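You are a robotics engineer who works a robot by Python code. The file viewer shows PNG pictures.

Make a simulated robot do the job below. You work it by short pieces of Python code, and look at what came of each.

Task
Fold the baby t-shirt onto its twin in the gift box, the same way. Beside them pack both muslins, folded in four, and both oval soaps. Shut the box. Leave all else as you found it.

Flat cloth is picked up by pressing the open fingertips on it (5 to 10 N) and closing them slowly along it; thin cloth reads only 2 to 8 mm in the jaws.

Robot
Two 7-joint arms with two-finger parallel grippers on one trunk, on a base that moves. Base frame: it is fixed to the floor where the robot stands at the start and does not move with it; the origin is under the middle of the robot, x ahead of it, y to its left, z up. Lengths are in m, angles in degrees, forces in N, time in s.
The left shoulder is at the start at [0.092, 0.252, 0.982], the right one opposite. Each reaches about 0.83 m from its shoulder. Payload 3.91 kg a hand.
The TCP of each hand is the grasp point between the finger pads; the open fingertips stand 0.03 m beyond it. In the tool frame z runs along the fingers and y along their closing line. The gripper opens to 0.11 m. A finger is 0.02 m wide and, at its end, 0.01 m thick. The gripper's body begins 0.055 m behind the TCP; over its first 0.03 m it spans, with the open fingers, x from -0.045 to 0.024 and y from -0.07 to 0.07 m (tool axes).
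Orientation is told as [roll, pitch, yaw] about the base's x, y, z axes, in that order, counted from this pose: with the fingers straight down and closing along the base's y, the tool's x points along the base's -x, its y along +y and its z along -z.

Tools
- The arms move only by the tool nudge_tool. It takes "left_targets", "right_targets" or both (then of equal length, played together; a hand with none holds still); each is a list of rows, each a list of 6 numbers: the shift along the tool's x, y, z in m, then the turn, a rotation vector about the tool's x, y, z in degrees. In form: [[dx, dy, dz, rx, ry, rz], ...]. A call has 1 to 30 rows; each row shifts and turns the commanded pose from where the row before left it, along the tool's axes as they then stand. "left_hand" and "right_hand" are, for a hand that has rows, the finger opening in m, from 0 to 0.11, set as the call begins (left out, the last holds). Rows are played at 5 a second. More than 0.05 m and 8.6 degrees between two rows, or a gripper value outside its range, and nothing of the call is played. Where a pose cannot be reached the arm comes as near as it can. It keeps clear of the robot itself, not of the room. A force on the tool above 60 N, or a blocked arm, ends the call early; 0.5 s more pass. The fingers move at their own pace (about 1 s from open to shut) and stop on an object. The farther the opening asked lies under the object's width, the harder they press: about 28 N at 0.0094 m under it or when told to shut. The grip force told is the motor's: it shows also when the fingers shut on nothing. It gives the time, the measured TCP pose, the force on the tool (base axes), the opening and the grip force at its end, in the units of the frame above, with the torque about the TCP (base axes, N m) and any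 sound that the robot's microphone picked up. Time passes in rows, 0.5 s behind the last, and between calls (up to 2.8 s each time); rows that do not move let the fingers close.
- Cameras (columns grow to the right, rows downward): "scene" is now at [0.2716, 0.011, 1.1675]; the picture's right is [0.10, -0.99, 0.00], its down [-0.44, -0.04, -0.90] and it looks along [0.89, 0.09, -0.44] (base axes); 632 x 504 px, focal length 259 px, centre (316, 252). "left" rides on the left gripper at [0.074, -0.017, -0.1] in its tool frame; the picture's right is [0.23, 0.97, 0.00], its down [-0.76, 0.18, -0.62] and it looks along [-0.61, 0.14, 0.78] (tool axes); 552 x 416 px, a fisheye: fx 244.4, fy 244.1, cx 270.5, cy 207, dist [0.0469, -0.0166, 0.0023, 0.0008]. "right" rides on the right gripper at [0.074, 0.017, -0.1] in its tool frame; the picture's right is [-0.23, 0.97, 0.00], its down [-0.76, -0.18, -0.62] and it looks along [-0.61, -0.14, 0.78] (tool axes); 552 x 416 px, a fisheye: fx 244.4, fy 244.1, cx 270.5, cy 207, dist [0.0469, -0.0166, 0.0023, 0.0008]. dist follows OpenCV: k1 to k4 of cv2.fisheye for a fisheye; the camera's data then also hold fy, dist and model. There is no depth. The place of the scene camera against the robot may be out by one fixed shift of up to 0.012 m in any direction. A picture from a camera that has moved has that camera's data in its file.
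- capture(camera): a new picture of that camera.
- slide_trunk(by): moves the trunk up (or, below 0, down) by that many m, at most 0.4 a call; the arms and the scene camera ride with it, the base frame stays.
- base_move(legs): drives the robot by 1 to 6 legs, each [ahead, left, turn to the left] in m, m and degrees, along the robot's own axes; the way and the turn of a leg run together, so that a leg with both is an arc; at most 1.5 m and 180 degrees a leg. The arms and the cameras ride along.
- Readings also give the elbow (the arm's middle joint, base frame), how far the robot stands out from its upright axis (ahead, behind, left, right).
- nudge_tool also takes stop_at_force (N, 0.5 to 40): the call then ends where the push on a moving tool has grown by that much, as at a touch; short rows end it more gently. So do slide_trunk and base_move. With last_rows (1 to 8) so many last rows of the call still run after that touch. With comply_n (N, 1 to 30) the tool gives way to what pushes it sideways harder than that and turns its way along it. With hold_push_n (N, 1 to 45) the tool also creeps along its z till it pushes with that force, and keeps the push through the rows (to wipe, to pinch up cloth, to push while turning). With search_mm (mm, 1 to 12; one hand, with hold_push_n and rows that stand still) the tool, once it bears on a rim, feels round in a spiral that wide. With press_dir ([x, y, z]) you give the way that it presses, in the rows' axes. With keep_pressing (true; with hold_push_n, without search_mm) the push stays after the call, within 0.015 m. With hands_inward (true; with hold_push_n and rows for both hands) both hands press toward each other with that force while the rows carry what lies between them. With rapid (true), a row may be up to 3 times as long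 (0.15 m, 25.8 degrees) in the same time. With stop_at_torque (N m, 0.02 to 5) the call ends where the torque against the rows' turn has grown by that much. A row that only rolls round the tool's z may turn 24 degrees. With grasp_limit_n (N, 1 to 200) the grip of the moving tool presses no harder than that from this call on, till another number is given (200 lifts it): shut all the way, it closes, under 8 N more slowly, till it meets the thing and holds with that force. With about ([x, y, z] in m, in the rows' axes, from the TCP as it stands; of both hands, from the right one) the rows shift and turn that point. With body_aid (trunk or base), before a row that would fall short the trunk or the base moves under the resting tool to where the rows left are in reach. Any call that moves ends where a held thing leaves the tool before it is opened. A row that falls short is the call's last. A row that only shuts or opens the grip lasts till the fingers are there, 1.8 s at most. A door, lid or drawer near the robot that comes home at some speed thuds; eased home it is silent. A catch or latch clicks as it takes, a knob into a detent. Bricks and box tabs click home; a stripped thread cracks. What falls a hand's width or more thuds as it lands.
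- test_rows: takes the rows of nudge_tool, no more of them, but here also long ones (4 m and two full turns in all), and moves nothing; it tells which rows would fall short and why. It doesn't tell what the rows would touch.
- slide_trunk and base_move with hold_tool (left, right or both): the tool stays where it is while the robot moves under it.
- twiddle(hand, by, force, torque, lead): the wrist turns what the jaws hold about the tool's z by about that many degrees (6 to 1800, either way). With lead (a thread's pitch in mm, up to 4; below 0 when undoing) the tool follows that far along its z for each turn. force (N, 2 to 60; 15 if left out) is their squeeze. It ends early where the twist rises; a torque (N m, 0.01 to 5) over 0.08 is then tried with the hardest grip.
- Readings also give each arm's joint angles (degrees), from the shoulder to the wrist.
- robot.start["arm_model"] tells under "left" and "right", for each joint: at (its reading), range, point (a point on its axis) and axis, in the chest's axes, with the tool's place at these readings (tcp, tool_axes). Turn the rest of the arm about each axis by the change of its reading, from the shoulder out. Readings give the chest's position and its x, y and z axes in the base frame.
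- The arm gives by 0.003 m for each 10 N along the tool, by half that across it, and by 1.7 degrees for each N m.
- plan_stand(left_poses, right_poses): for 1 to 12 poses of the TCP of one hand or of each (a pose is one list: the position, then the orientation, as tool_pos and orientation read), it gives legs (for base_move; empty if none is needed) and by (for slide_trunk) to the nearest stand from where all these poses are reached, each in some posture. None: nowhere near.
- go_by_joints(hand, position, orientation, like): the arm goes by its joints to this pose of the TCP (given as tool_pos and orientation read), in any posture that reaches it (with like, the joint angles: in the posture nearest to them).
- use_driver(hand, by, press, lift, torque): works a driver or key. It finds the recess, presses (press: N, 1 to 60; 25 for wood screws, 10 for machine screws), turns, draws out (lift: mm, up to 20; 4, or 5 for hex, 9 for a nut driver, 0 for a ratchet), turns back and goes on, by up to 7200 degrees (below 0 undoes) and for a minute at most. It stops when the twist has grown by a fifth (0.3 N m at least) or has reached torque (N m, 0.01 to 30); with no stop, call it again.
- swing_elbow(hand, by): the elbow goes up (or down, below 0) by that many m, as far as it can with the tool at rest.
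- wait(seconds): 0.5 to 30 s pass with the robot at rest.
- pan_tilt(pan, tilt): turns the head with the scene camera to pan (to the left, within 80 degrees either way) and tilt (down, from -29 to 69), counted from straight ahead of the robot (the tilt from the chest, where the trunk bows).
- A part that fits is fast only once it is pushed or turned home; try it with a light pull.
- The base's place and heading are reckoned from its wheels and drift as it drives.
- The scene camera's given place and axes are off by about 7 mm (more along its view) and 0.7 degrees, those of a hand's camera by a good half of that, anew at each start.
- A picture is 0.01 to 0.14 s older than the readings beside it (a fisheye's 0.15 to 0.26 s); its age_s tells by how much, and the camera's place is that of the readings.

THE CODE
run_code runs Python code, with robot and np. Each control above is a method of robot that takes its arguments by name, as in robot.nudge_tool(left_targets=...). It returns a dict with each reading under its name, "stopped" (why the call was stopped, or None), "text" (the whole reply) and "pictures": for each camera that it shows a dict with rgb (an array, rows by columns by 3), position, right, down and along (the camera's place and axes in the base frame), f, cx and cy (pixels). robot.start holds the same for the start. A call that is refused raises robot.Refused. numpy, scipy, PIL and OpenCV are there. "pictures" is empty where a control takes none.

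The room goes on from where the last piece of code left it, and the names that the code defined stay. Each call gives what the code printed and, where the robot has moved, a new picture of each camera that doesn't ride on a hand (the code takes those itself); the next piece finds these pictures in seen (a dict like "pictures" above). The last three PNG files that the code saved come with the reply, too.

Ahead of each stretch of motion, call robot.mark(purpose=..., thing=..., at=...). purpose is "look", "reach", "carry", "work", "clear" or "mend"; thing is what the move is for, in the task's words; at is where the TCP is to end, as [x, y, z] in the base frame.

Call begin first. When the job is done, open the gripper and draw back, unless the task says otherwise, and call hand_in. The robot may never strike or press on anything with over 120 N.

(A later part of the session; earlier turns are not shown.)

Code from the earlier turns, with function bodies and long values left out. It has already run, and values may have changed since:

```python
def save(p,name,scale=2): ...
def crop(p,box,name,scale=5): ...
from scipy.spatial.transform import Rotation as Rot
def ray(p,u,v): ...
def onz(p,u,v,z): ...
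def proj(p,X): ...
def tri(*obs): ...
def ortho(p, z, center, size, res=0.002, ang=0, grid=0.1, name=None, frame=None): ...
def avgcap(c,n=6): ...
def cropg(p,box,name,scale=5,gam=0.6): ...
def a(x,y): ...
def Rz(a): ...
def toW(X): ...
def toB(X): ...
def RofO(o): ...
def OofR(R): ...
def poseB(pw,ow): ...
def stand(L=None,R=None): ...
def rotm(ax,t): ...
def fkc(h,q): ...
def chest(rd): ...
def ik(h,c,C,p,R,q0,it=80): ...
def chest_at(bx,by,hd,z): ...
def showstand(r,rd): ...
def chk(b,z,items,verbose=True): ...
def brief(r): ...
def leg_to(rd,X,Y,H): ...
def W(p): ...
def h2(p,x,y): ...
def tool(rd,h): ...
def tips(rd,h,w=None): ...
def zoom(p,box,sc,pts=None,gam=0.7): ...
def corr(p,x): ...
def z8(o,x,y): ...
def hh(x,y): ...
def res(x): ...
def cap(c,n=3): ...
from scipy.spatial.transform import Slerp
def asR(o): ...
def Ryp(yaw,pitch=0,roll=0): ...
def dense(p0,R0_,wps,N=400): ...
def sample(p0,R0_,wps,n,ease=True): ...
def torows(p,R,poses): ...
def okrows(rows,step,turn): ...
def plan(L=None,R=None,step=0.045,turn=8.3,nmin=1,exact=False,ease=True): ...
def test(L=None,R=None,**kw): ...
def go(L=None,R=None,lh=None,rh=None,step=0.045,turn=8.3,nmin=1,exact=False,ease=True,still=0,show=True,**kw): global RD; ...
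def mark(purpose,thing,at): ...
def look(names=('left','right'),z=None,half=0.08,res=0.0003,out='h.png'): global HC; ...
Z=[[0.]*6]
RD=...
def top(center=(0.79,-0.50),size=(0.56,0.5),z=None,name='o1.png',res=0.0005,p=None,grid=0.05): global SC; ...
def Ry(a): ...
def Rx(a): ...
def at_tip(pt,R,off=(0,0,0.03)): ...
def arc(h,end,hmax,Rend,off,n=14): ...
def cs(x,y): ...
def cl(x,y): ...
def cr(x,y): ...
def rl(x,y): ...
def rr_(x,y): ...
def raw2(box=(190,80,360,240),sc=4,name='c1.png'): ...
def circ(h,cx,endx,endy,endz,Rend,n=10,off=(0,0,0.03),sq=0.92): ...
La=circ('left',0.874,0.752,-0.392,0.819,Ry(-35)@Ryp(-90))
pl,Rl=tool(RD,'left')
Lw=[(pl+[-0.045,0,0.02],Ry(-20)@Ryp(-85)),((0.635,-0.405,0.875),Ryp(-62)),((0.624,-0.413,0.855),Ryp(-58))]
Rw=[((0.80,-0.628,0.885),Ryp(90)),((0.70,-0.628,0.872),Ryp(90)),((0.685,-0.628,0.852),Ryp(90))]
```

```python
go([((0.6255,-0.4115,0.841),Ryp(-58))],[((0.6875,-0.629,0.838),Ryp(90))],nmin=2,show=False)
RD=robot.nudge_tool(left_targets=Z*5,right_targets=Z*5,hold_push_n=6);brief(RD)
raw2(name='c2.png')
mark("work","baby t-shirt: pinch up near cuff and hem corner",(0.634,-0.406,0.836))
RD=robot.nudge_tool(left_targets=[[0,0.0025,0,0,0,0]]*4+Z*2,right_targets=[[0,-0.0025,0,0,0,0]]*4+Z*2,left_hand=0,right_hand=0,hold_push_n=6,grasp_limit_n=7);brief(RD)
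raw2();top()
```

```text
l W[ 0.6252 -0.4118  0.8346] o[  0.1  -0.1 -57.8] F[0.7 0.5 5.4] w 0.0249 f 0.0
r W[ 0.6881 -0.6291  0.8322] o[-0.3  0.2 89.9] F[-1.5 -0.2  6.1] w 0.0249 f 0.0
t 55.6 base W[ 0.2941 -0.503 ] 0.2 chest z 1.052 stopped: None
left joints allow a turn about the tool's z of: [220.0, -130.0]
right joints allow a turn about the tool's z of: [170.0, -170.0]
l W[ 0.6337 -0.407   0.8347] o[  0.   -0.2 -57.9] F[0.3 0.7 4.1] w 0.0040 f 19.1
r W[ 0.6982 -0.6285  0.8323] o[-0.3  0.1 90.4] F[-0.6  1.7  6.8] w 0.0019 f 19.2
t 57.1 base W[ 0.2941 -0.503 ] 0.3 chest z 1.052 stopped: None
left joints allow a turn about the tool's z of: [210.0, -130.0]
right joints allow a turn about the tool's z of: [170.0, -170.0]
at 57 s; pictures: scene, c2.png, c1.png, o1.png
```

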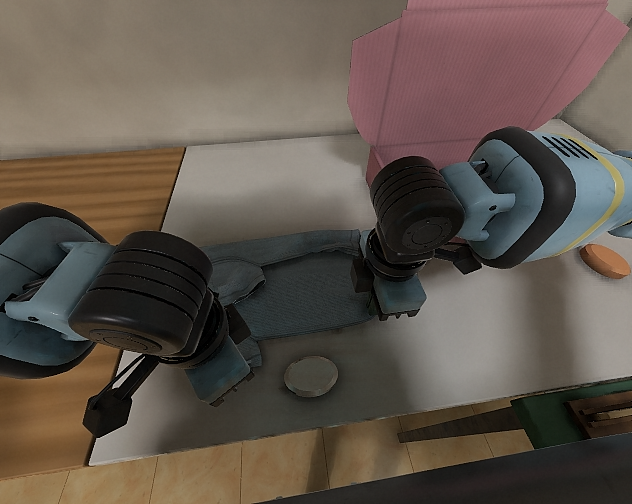

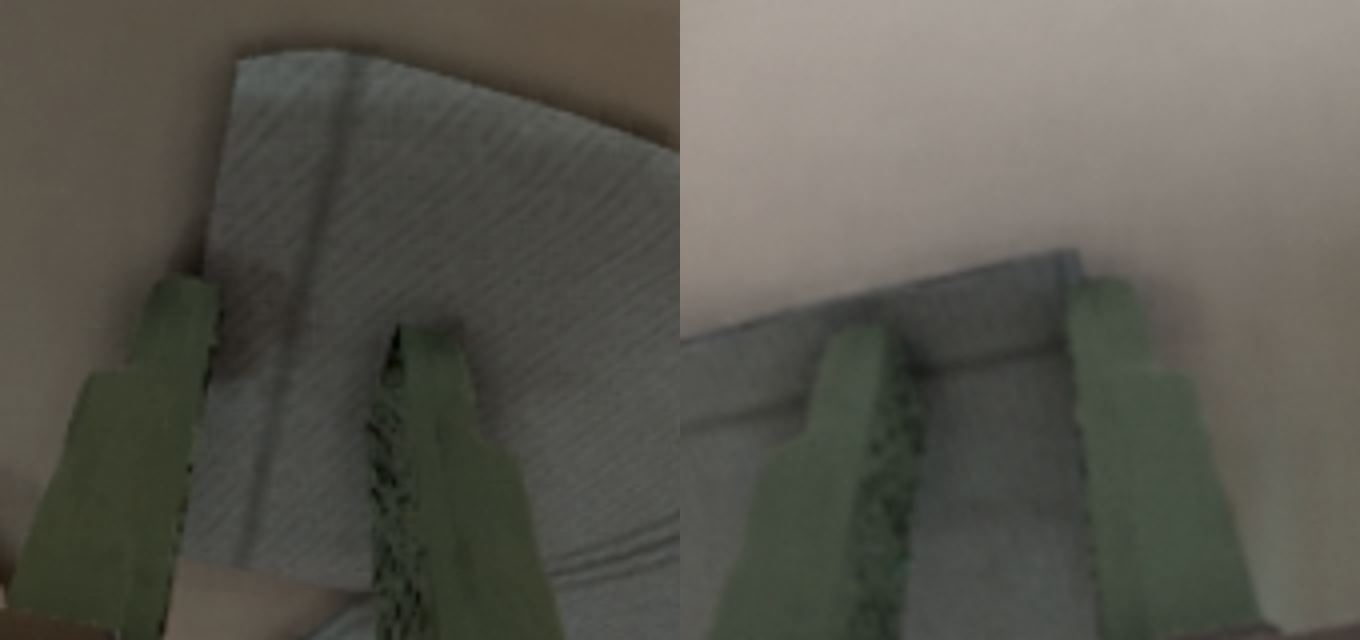

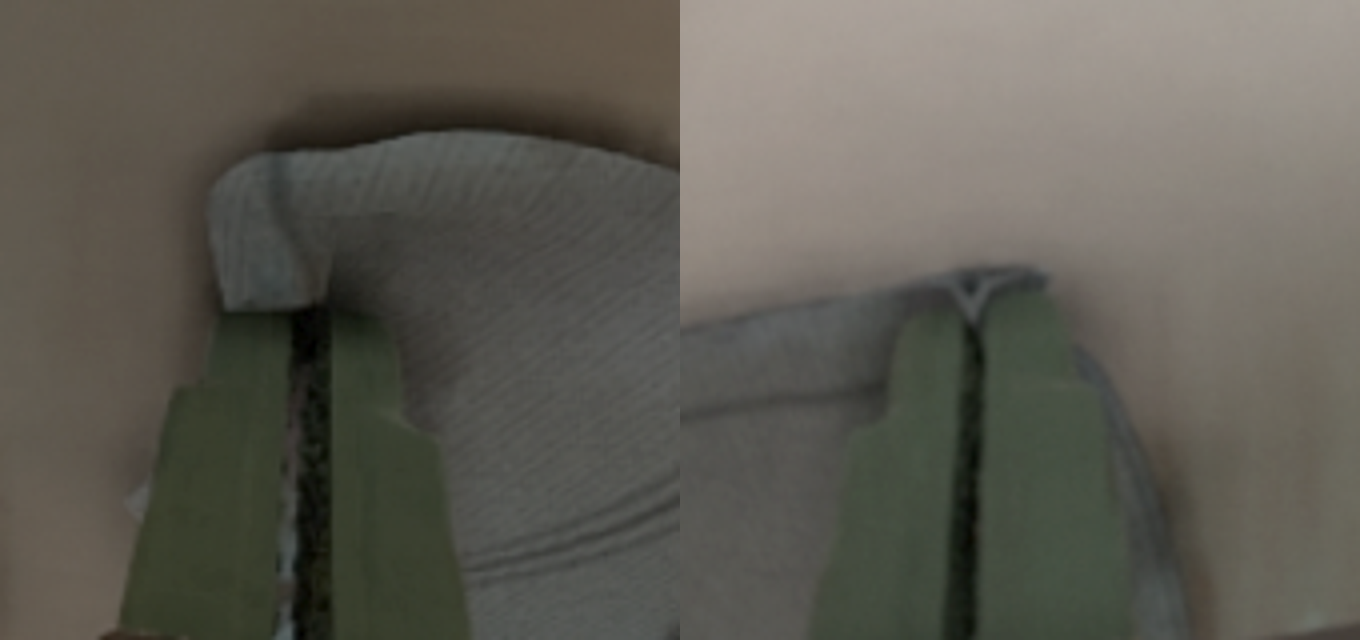

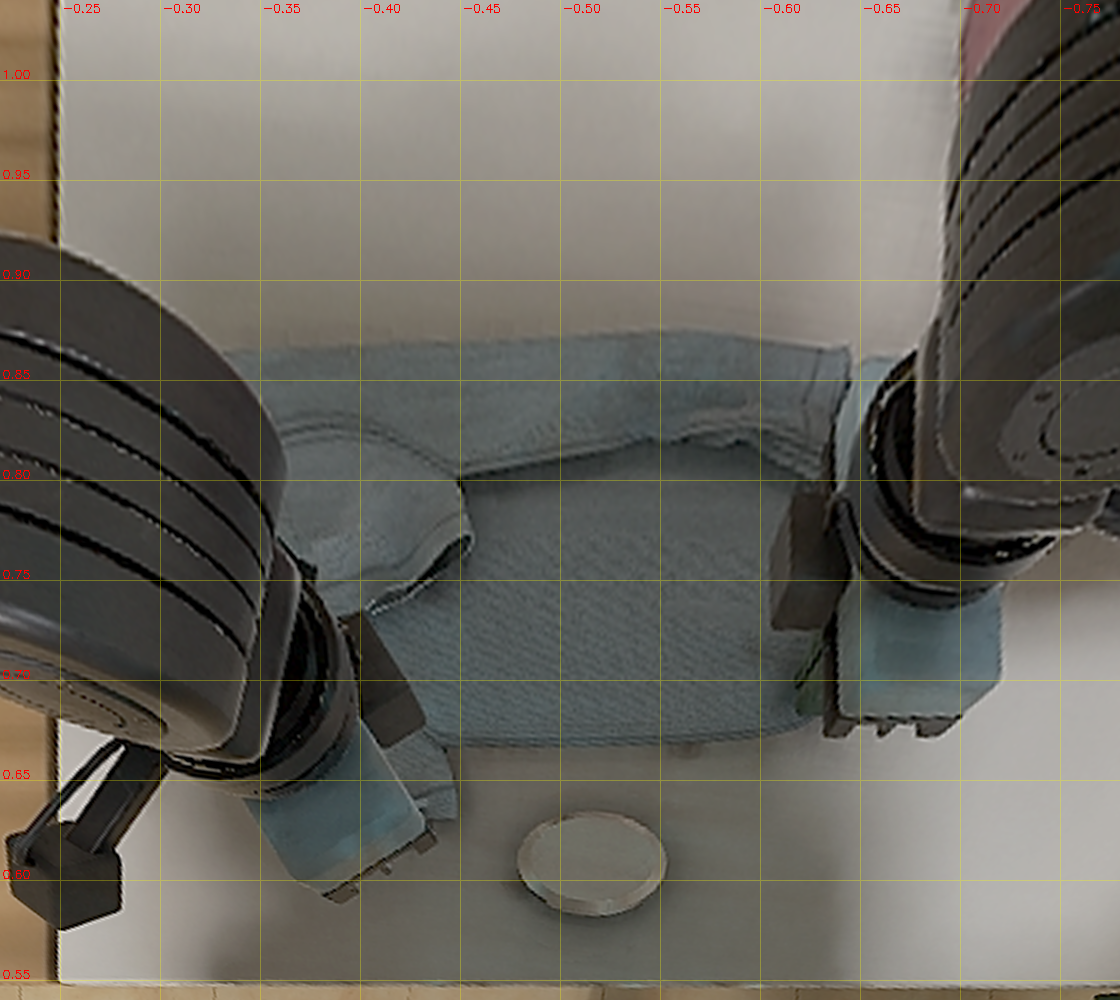

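```python
off=(0,0,0.03)
La=arc('left',(0.806,-0.402,0.823),0.074,Ry(30)@Ryp(-112),off,n=14);Ra=arc('right',(0.753,-0.629,0.812),0.022,Ry(35)@Ryp(90),off,n=14)
test(La,Ra,exact=True)
mark("work","baby t-shirt: fold the near side in",La[-1][0])
go(La,Ra,exact=True,grasp_limit_n=20)
raw2(box=(120,20,440,260),sc=2.2);top()
```

```text
14 rows
every row is in reach
l W[ 0.8207 -0.4019  0.8468] o[ -28.   -10.5 -109.4] F[ 0.2 -0.1  0.7] w 0.0038 f 16.5
r W[ 0.7694 -0.6298  0.835 ] o[35.   0.  89.7] F[-1.3  0.7  0.6] w 0.0019 f 16.6
t 60.6 base W[ 0.2941 -0.503 ] 0.2 chest z 1.052 stopped: None
left joints allow a turn about the tool's z of: [110.0, -250.0]
right joints allow a turn about the tool's z of: [230.0, -140.0]
at 61 s; pictures: scene, c1.png, o1.png
```

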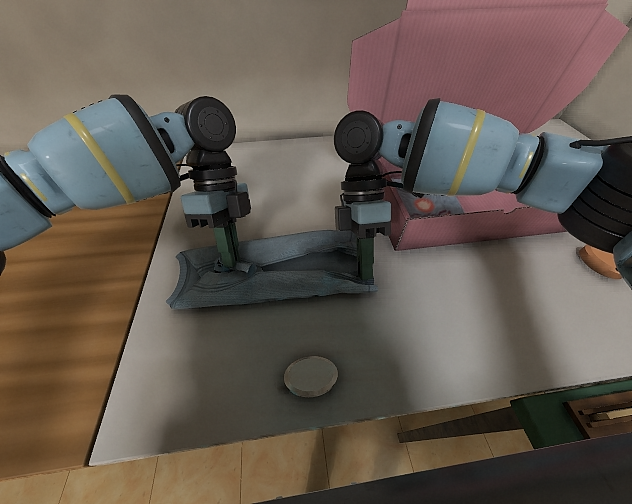

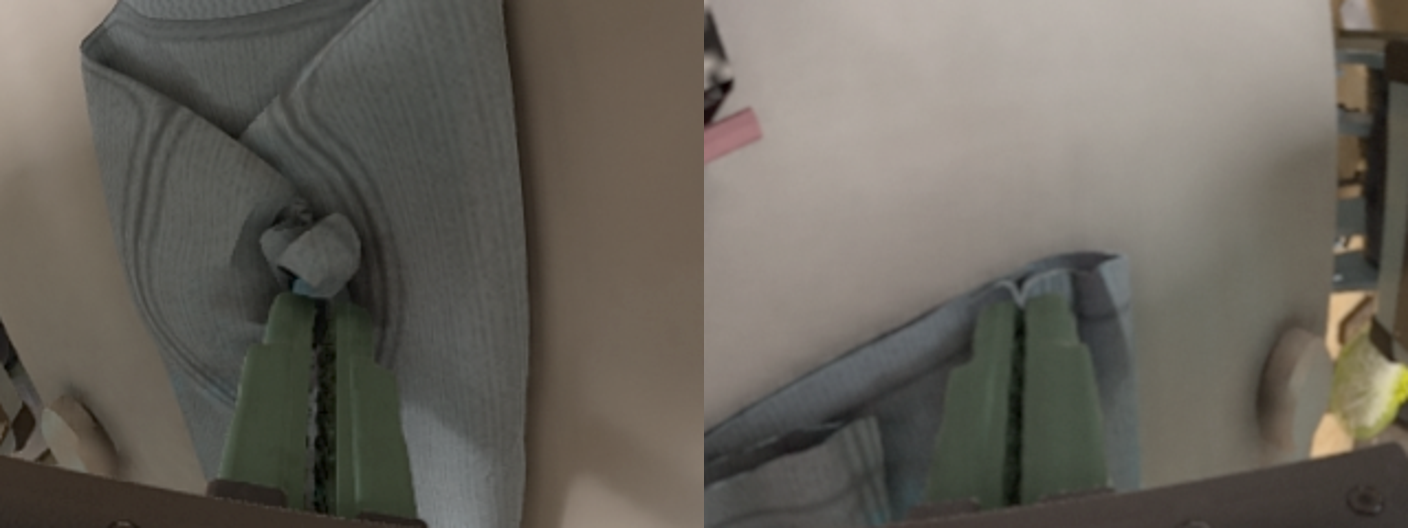

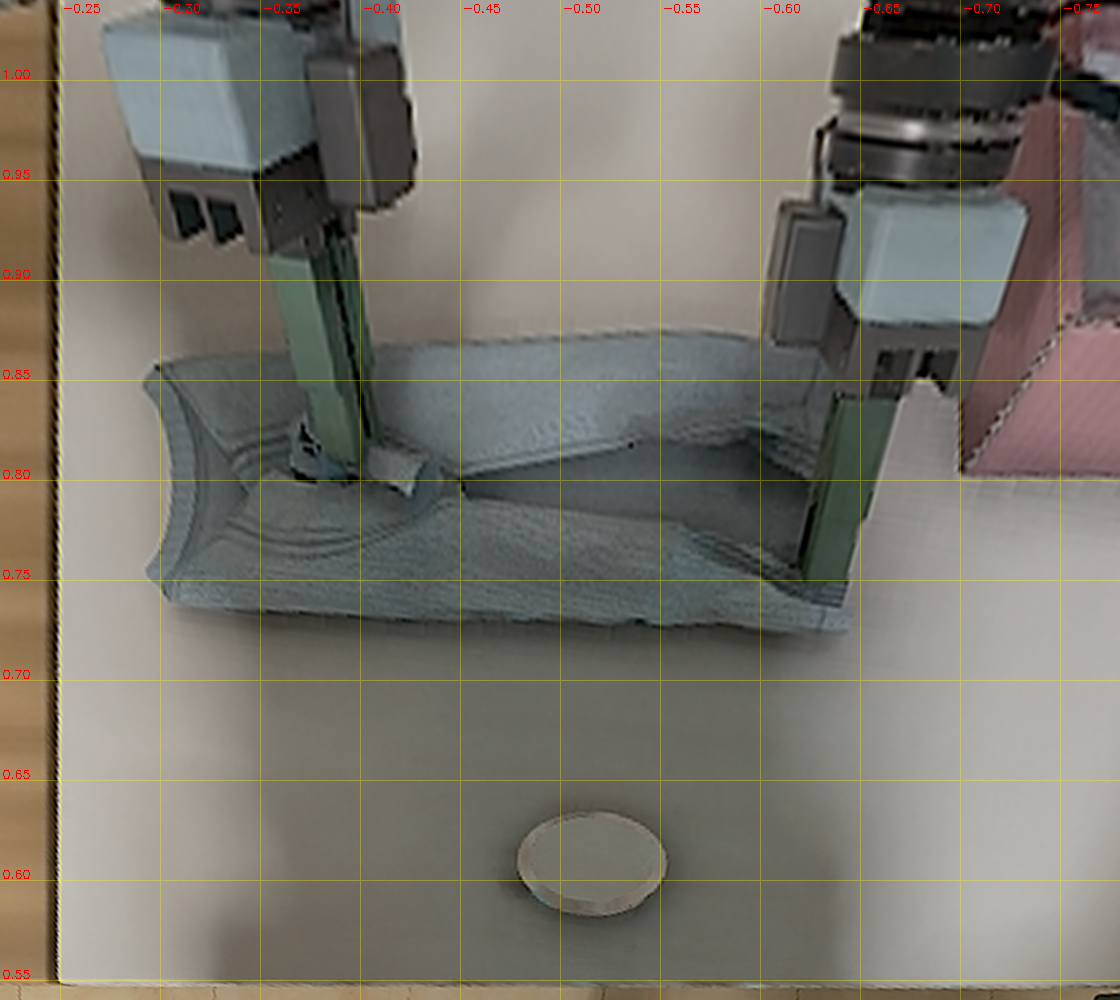

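```python
pl,Rl=tool(RD,'left');pr,Rr=tool(RD,'right')
tl=pl+Rl@[0,0,0.03];tr=pr+Rr@[0,0,0.03]
mark("clear","baby t-shirt",(0.86,-0.40,0.93))
go([at_tip(tl+[0.002,0,0],Rl),at_tip(tl+[0.008,0,-0.001],Ry(26)@Ryp(-110)),at_tip(tl+[0.02,0,-0.001],Ry(20)@Ryp(-106)),at_tip(tl+[0.035,0,0.001],Ry(15)@Ryp(-102))],
   [at_tip(tr+[0.002,0,0],Rr),at_tip(tr+[0.008,0,0],Ry(28)@Ryp(90)),at_tip(tr+[0.02,0,0],Ry(21)@Ryp(90)),at_tip(tr+[0.035,0,0.003],Ry(15)@Ryp(90))],lh=0.014,rh=0.012,exact=True,show=False)
go([((0.86,-0.40,0.885),Ry(12)@Ryp(-85)),((0.83,-0.39,0.95),Ryp(-45))],[((0.79,-0.635,0.89),Ry(5)@Ryp(75)),((0.69,-0.66,0.95),Ryp(35))],lh=0.032,rh=0.032)
top();raw2(box=(0,0,552,300),sc=1.3)
```

```text
l W[ 0.8303 -0.3907  0.9496] o[  0.    0.3 -45.3] F[ 0.2  0.1 -0.1] w 0.0317 f 0.1
r W[ 0.6885 -0.661   0.9497] o[ 0.1 -0.5 34.9] F[-0.4  0.5 -0.4] w 0.0319 f 0.0
t 64.4 base W[ 0.2941 -0.503 ] 0.2 chest z 1.052 stopped: None
left joints allow a turn about the tool's z of: [190.0, -170.0]
right joints allow a turn about the tool's z of: [130.0, -220.0]
at 64 s; pictures: scene, o1.png, c1.png
```

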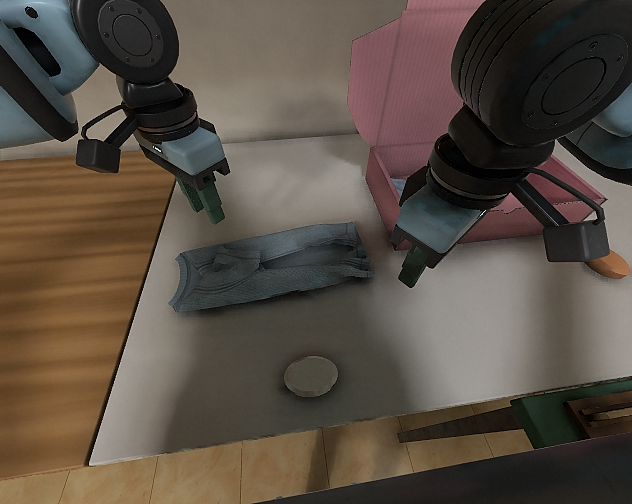

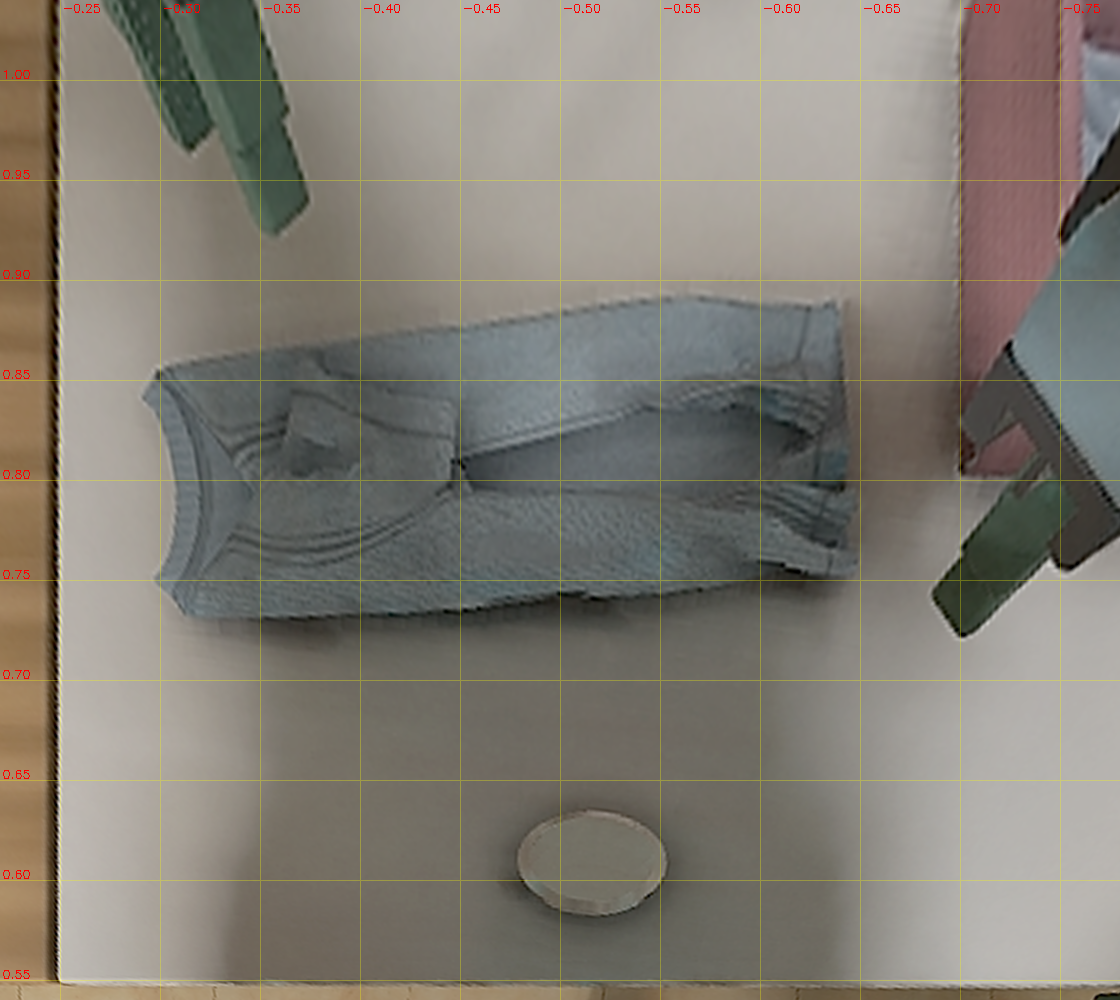

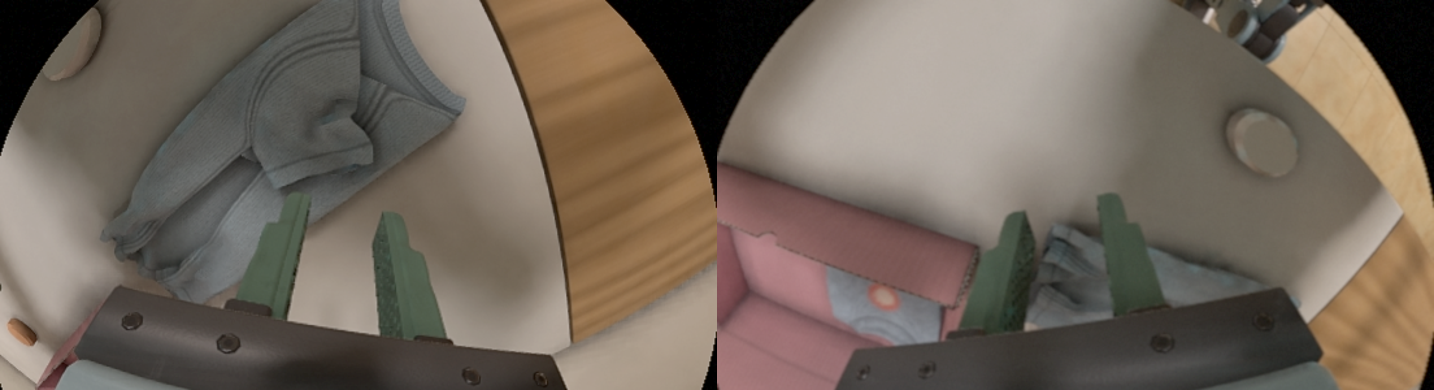

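```python
mark("reach","baby t-shirt: hem corners",(0.877,-0.617,0.86))
RD=robot.base_move(legs=[leg_to(RD,0.365,-0.503,0)]);brief(RD)
RLh=Ryp(3.8)@np.eye(3);RLh=Rz(np.radians(3.8))@Ryp(0,12);RRh=Rz(np.radians(3.8))@Ryp(0,-15)
Lw=[((0.885,-0.55,0.915),Ryp(-8,9)),at_tip((0.872,-0.617,0.832),RLh)]
Rw=[((0.755,-0.635,0.90),Ryp(14,-10)),at_tip((0.768,-0.624,0.832),RRh)]
test(Lw,Rw)
```

```text
l W[ 0.9016 -0.3938  0.9503] o[  0.1   0.2 -45.6] F[0.1 0.3 0. ] w 0.0317 f 0.1
r W[ 0.7585 -0.6626  0.9497] o[ 0.1 -0.4 34.7] F[-0.4  0.2 -0.3] w 0.0319 f 0.1
t 65.9 base W[ 0.3644 -0.5014] 0.2 chest z 1.052 stopped: None
9 rows
every row is in reach
at 66 s; pictures: scene
```

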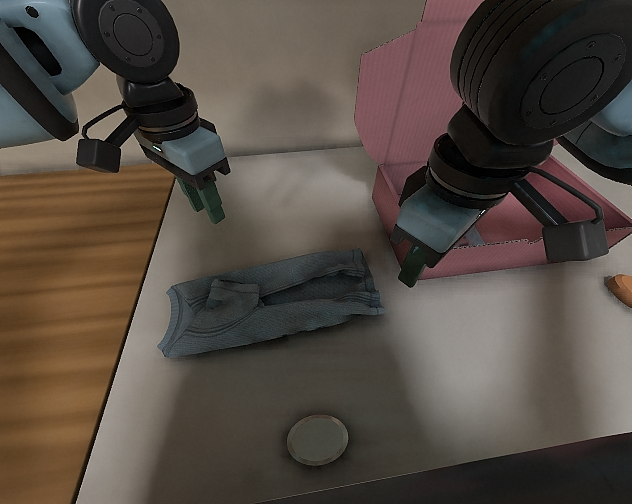

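```python
top(name='o2.png')
go(Lw,Rw,lh=0.030,rh=0.030,grasp_limit_n=200)
look(z=0.809,half=0.07,res=0.00025)
```

```text
l W[ 0.8787 -0.6167  0.8615] o[-0.2 12.3  4. ] F[0.1 0.  0.2] w 0.0317 f 0.0
r W[ 0.7609 -0.6244  0.861 ] o[  0.2 -14.8   3.7] F[-0.6  0.2 -0.1] w 0.0289 f 0.0
t 68.3 base W[ 0.3646 -0.5014] 0.2 chest z 1.052 stopped: None
left joints allow a turn about the tool's z of: [240.0, -90.0]
right joints allow a turn about the tool's z of: [80.0, -270.0]
at 68 s; pictures: scene, o2.png, h.png, raw.png
```

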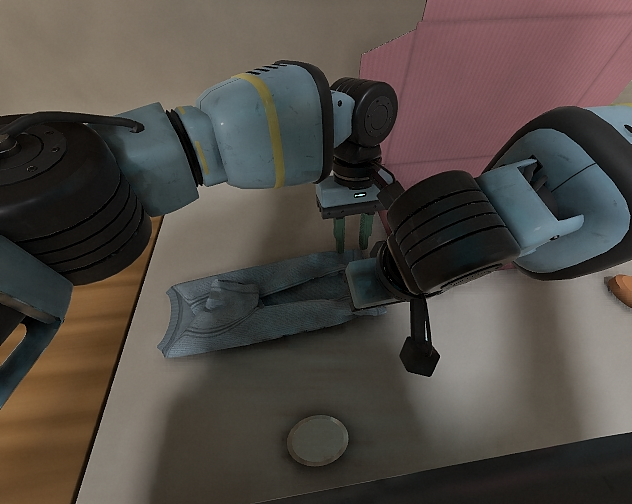

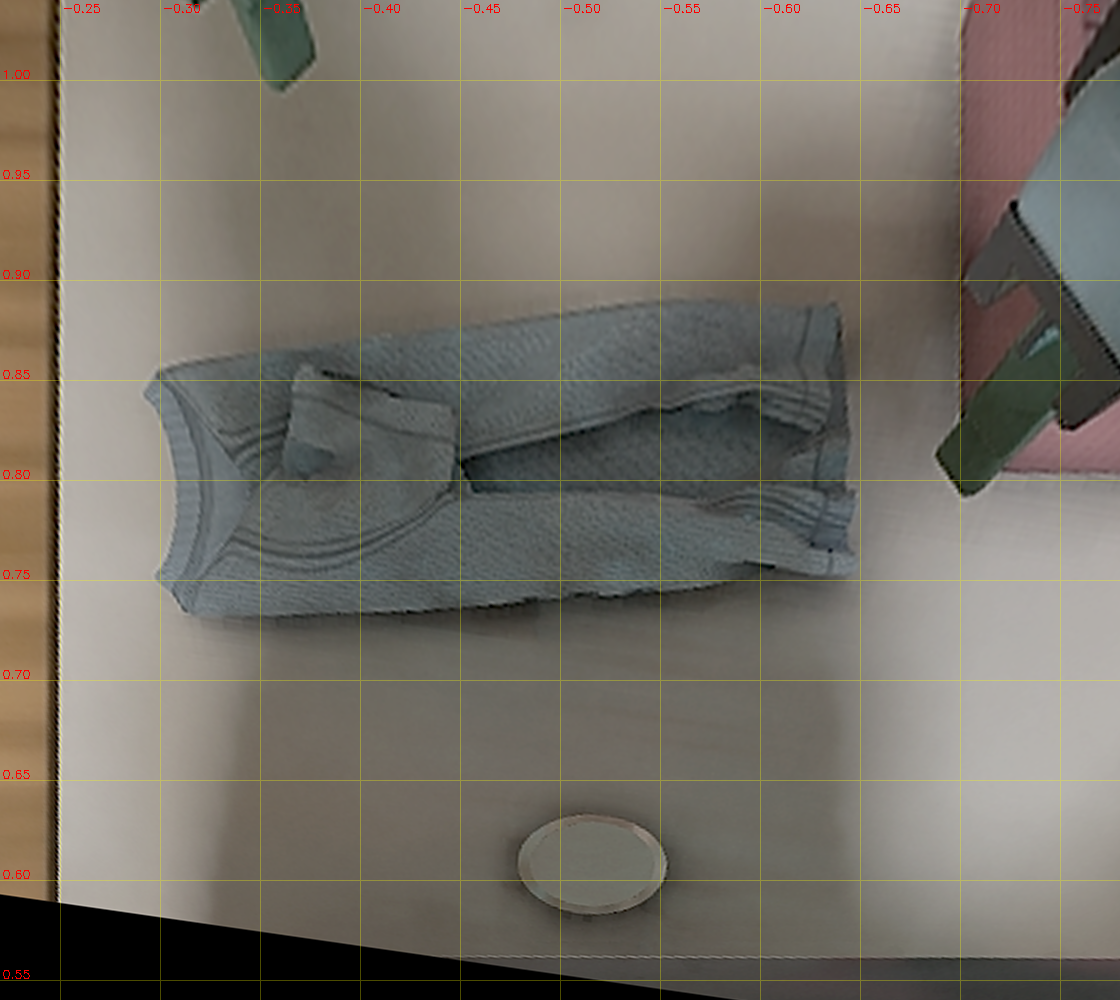

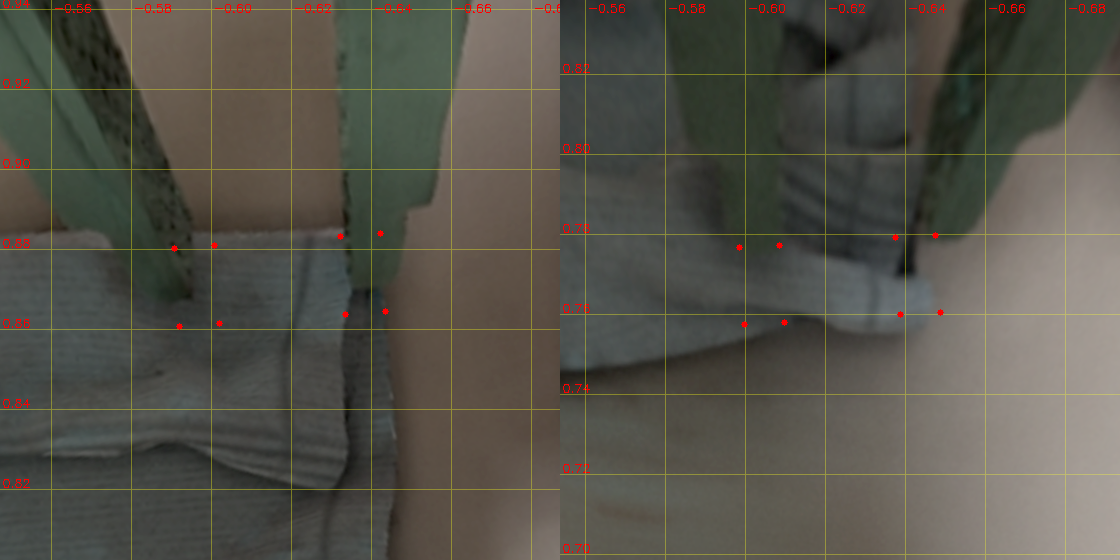

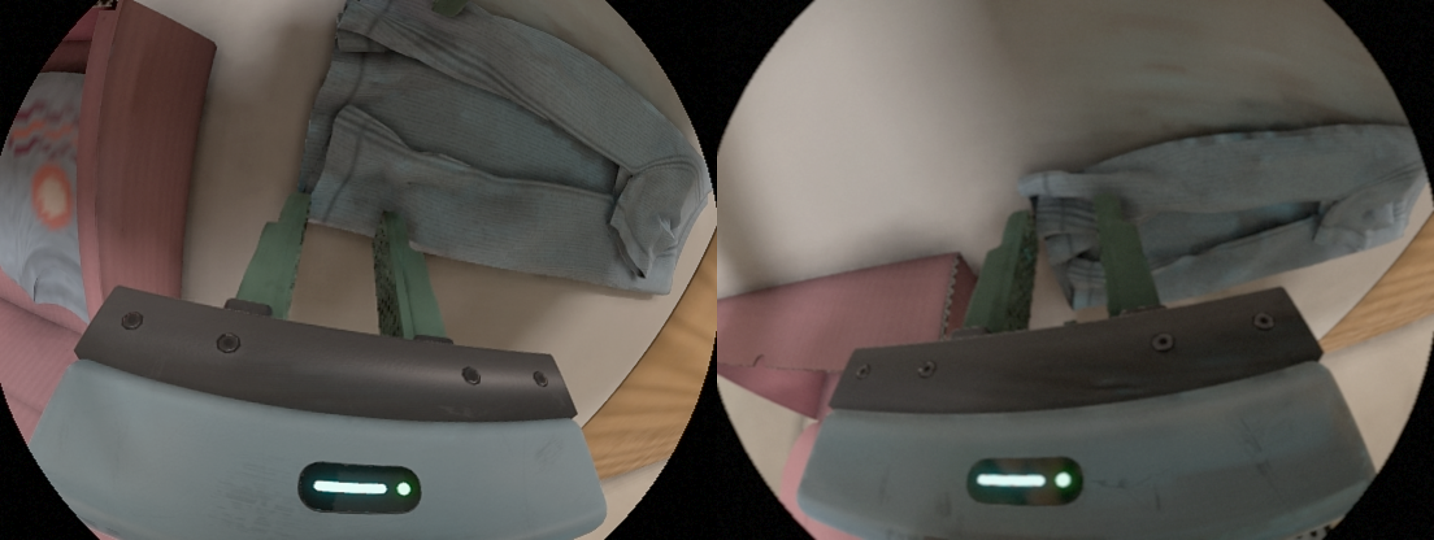

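```python
go([at_tip((0.867,-0.614,0.816),RLh)],[at_tip((0.772,-0.623,0.814),RRh)],nmin=2,show=False)
RD=robot.nudge_tool(left_targets=Z*5,right_targets=Z*5,hold_push_n=7,press_dir=[0,0,1]);brief(RD)
raw2(name='c2.png')
mark("work","baby t-shirt: pinch up the hem corners",(0.872,-0.602,0.838))
RD=robot.nudge_tool(left_targets=[[0,0.003,0,0,0,0]]*4+Z*3,right_targets=[[0,0.003,0,0,0,0]]*4+Z*3,left_hand=0,right_hand=0,hold_push_n=7,grasp_limit_n=7);brief(RD)
raw2();top()
```

```text
l W[ 0.8716 -0.6133  0.8394] o[ 0.2 11.5  3.6] F[0.9 0.7 6.2] w 0.0302 f 0.4
r W[ 0.7659 -0.6233  0.8353] o[ -0.4 -15.2   4. ] F[-1.2  0.2  4.3] w 0.0289 f 0.1
t 70.7 base W[ 0.3646 -0.5014] 0.2 chest z 1.052 stopped: None
left joints allow a turn about the tool's z of: [240.0, -100.0]
right joints allow a turn about the tool's z of: [80.0, -270.0]
l W[ 0.8705 -0.6018  0.8388] o[ 0.1 11.5  3.5] F[0.3 0.2 6.3] w 0.0025 f 18.8
r W[ 0.7655 -0.6116  0.8349] o[  0.1 -15.2   3.8] F[-0.2 -1.   7.7] w 0.0046 f 10.5
t 73.5 base W[ 0.3647 -0.5015] 0.2 chest z 1.052 stopped: None
left joints allow a turn about the tool's z of: [240.0, -100.0]
right joints allow a turn about the tool's z of: [90.0, -280.0]
at 74 s; pictures: scene, c2.png, c1.png, o1.png
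```

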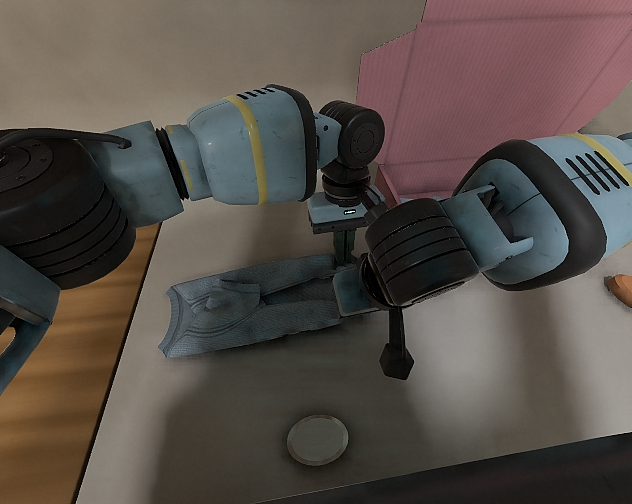

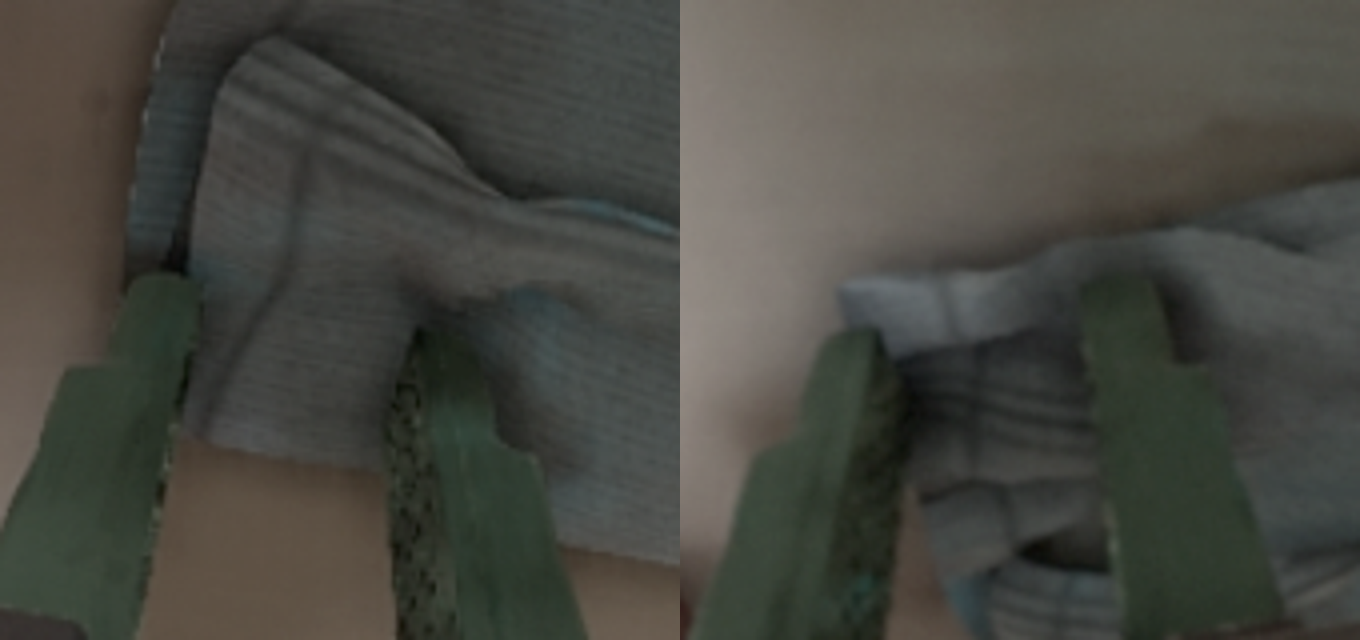

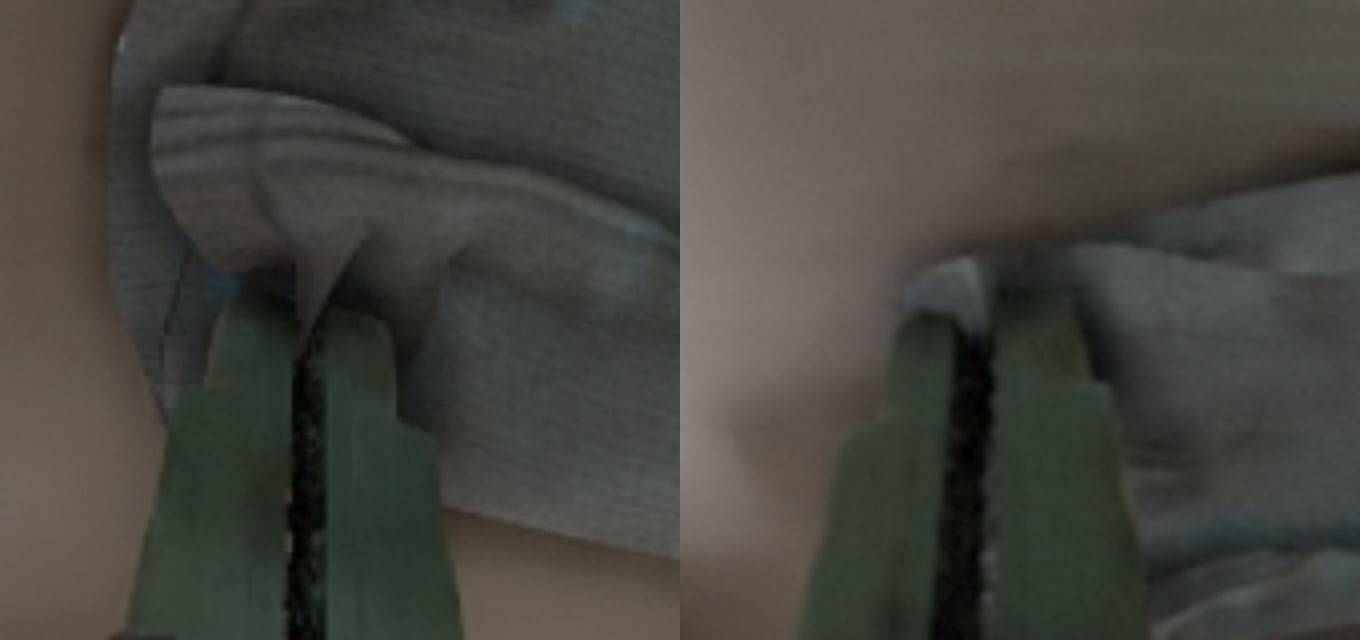

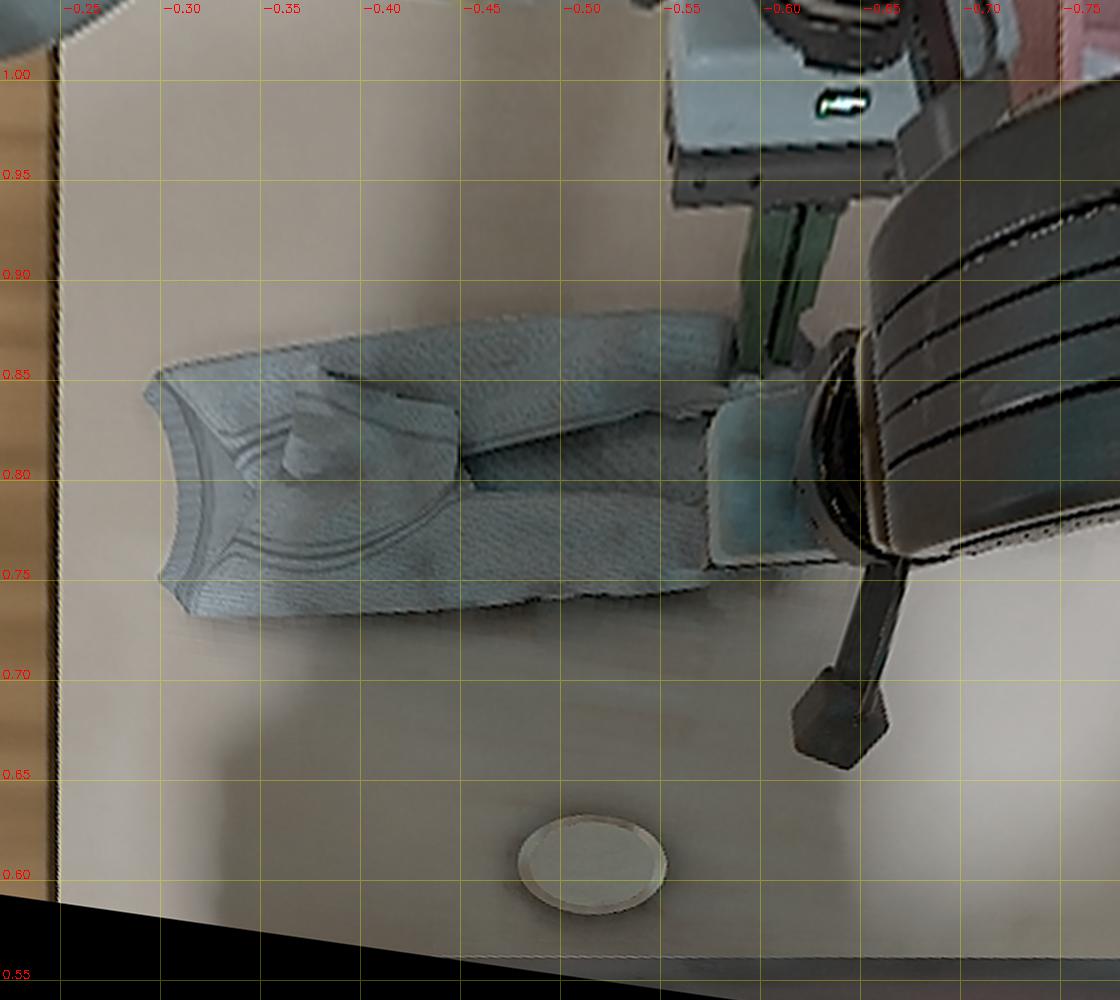

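```python
La=arc('left',(0.849,-0.338,0.830),0.105,Rx(-30)@RLh,off,n=18);Ra=arc('right',(0.750,-0.347,0.827),0.108,Rx(-30)@RRh,off,n=18)
test(La,Ra,exact=True)
```

```text
18 rows
right hand would fall short: row 12, 13, 14, 15, 16, 17, 18 (row 12: the arm would meet the robot's body; short by 0.023 m and 2.0 degrees; no clear posture reaches the last pose from here; it does with the base 0.0 m ahead and 0.1 to the left and the trunk moved by 0.15; with body_aid the robot looks for a place from which the rows are in reach)
at 74 s; pictures: scene
```

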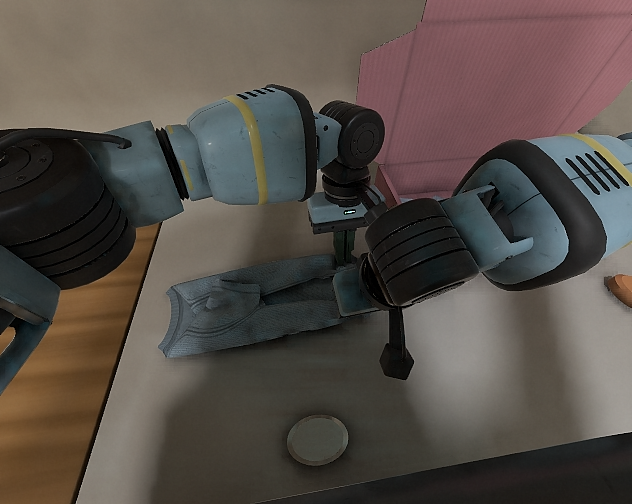

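```python
for rx,pl_,pr_ in [(-20,20,-5),(-10,20,-5),(0,20,-5),(0,16,-10),(-20,25,0),(-10,25,0)]:
    La=arc('left',(0.849,-0.338,0.830),0.105,Rx(rx)@Ryp(3.8,pl_),off,n=18);Ra=arc('right',(0.750,-0.347,0.827),0.108,Rx(rx)@Ryp(3.8,pr_),off,n=18)
    print(rx,pl_,pr_);test(La,Ra,exact=True)
```

```text
-20 20 -5
18 rows
right hand would fall short: row 13, 14, 15, 16, 17, 18 (row 13: the arm would meet the robot's body; short by 0.022 m and 1.0 degrees; no clear posture reaches the last pose from here; it does with the base 0.0 m ahead and 0.1 to the left and the trunk moved by -0.15; with body_aid the robot looks for a place from which the rows are in reach)
-10 20 -5
18 rows
right hand would fall short: row 14, 16, 17, 18 (row 14: the arm would meet the robot's body; short by 0.009 m and 0.0 degrees; no clear posture reaches the last pose from here; it does with the base 0.0 m ahead and 0.1 to the left; it does with the tool turned by [30.0, 0.0, 5.0] degrees about the base axes; with body_aid the robot looks for a place from which the rows are in reach)
0 20 -5
18 rows
every row is in reach
0 16 -10
18 rows
every row is in reach
-20 25 0
18 rows
right hand would fall short: row 13, 14, 15, 16, 17, 18 (row 13: the arm would meet the robot's body; short by 0.022 m and 1.0 degrees; no clear posture reaches the last pose from here; it does with the base 0.071 m ahead and 0.071 to the left and the trunk moved by 0.15; with body_aid the robot looks for a place from which the rows are in reach)
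-10 25 0
18 rows
right hand would fall short: row 14, 15, 16, 17 (row 14: the arm would meet the robot's body; short by 0.008 m and 0.0 degrees; no clear posture reaches the last pose from here; it does with the base 0.0 m ahead and 0.1 to the left and the trunk moved by -0.15; with body_aid the robot looks for a place from which the rows are in reach)
at 74 s; pictures: scene
```

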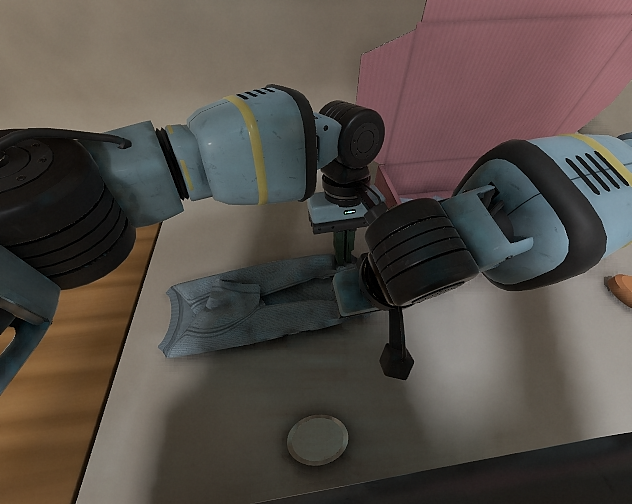

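```python
La=arc('left',(0.849,-0.338,0.830),0.105,Rx(-25)@Ryp(3.8,16),off,n=18);Ra=arc('right',(0.750,-0.347,0.827),0.108,Ryp(3.8,-9),off,n=18)
t=robot.test_rows(**plan(La,Ra,exact=True))['text'];print(t)
if 'every row' in t:
    mark("work","baby t-shirt: fold in half",La[-1][0])
    go(La,Ra,exact=True,grasp_limit_n=20)
    raw2(box=(0,0,552,300),sc=1.3);top()
```

```text
every row is in reach
l W[ 0.8561 -0.3245  0.8527] o[-25.8  16.2  -3.2] F[0.1 0.2 0.5] w 0.0025 f 16.4
r W[ 0.7452 -0.3473  0.8524] o[-0.3 -9.3  3.9] F[-0.6 -0.1  0.9] w 0.0034 f 16.5
t 77.7 base W[ 0.3647 -0.5014] 0.2 chest z 1.053 stopped: None
left joints allow a turn about the tool's z of: [220.0, -130.0]
right joints allow a turn about the tool's z of: [70.0, -90.0]
at 78 s; pictures: scene, c1.png, o1.png
```

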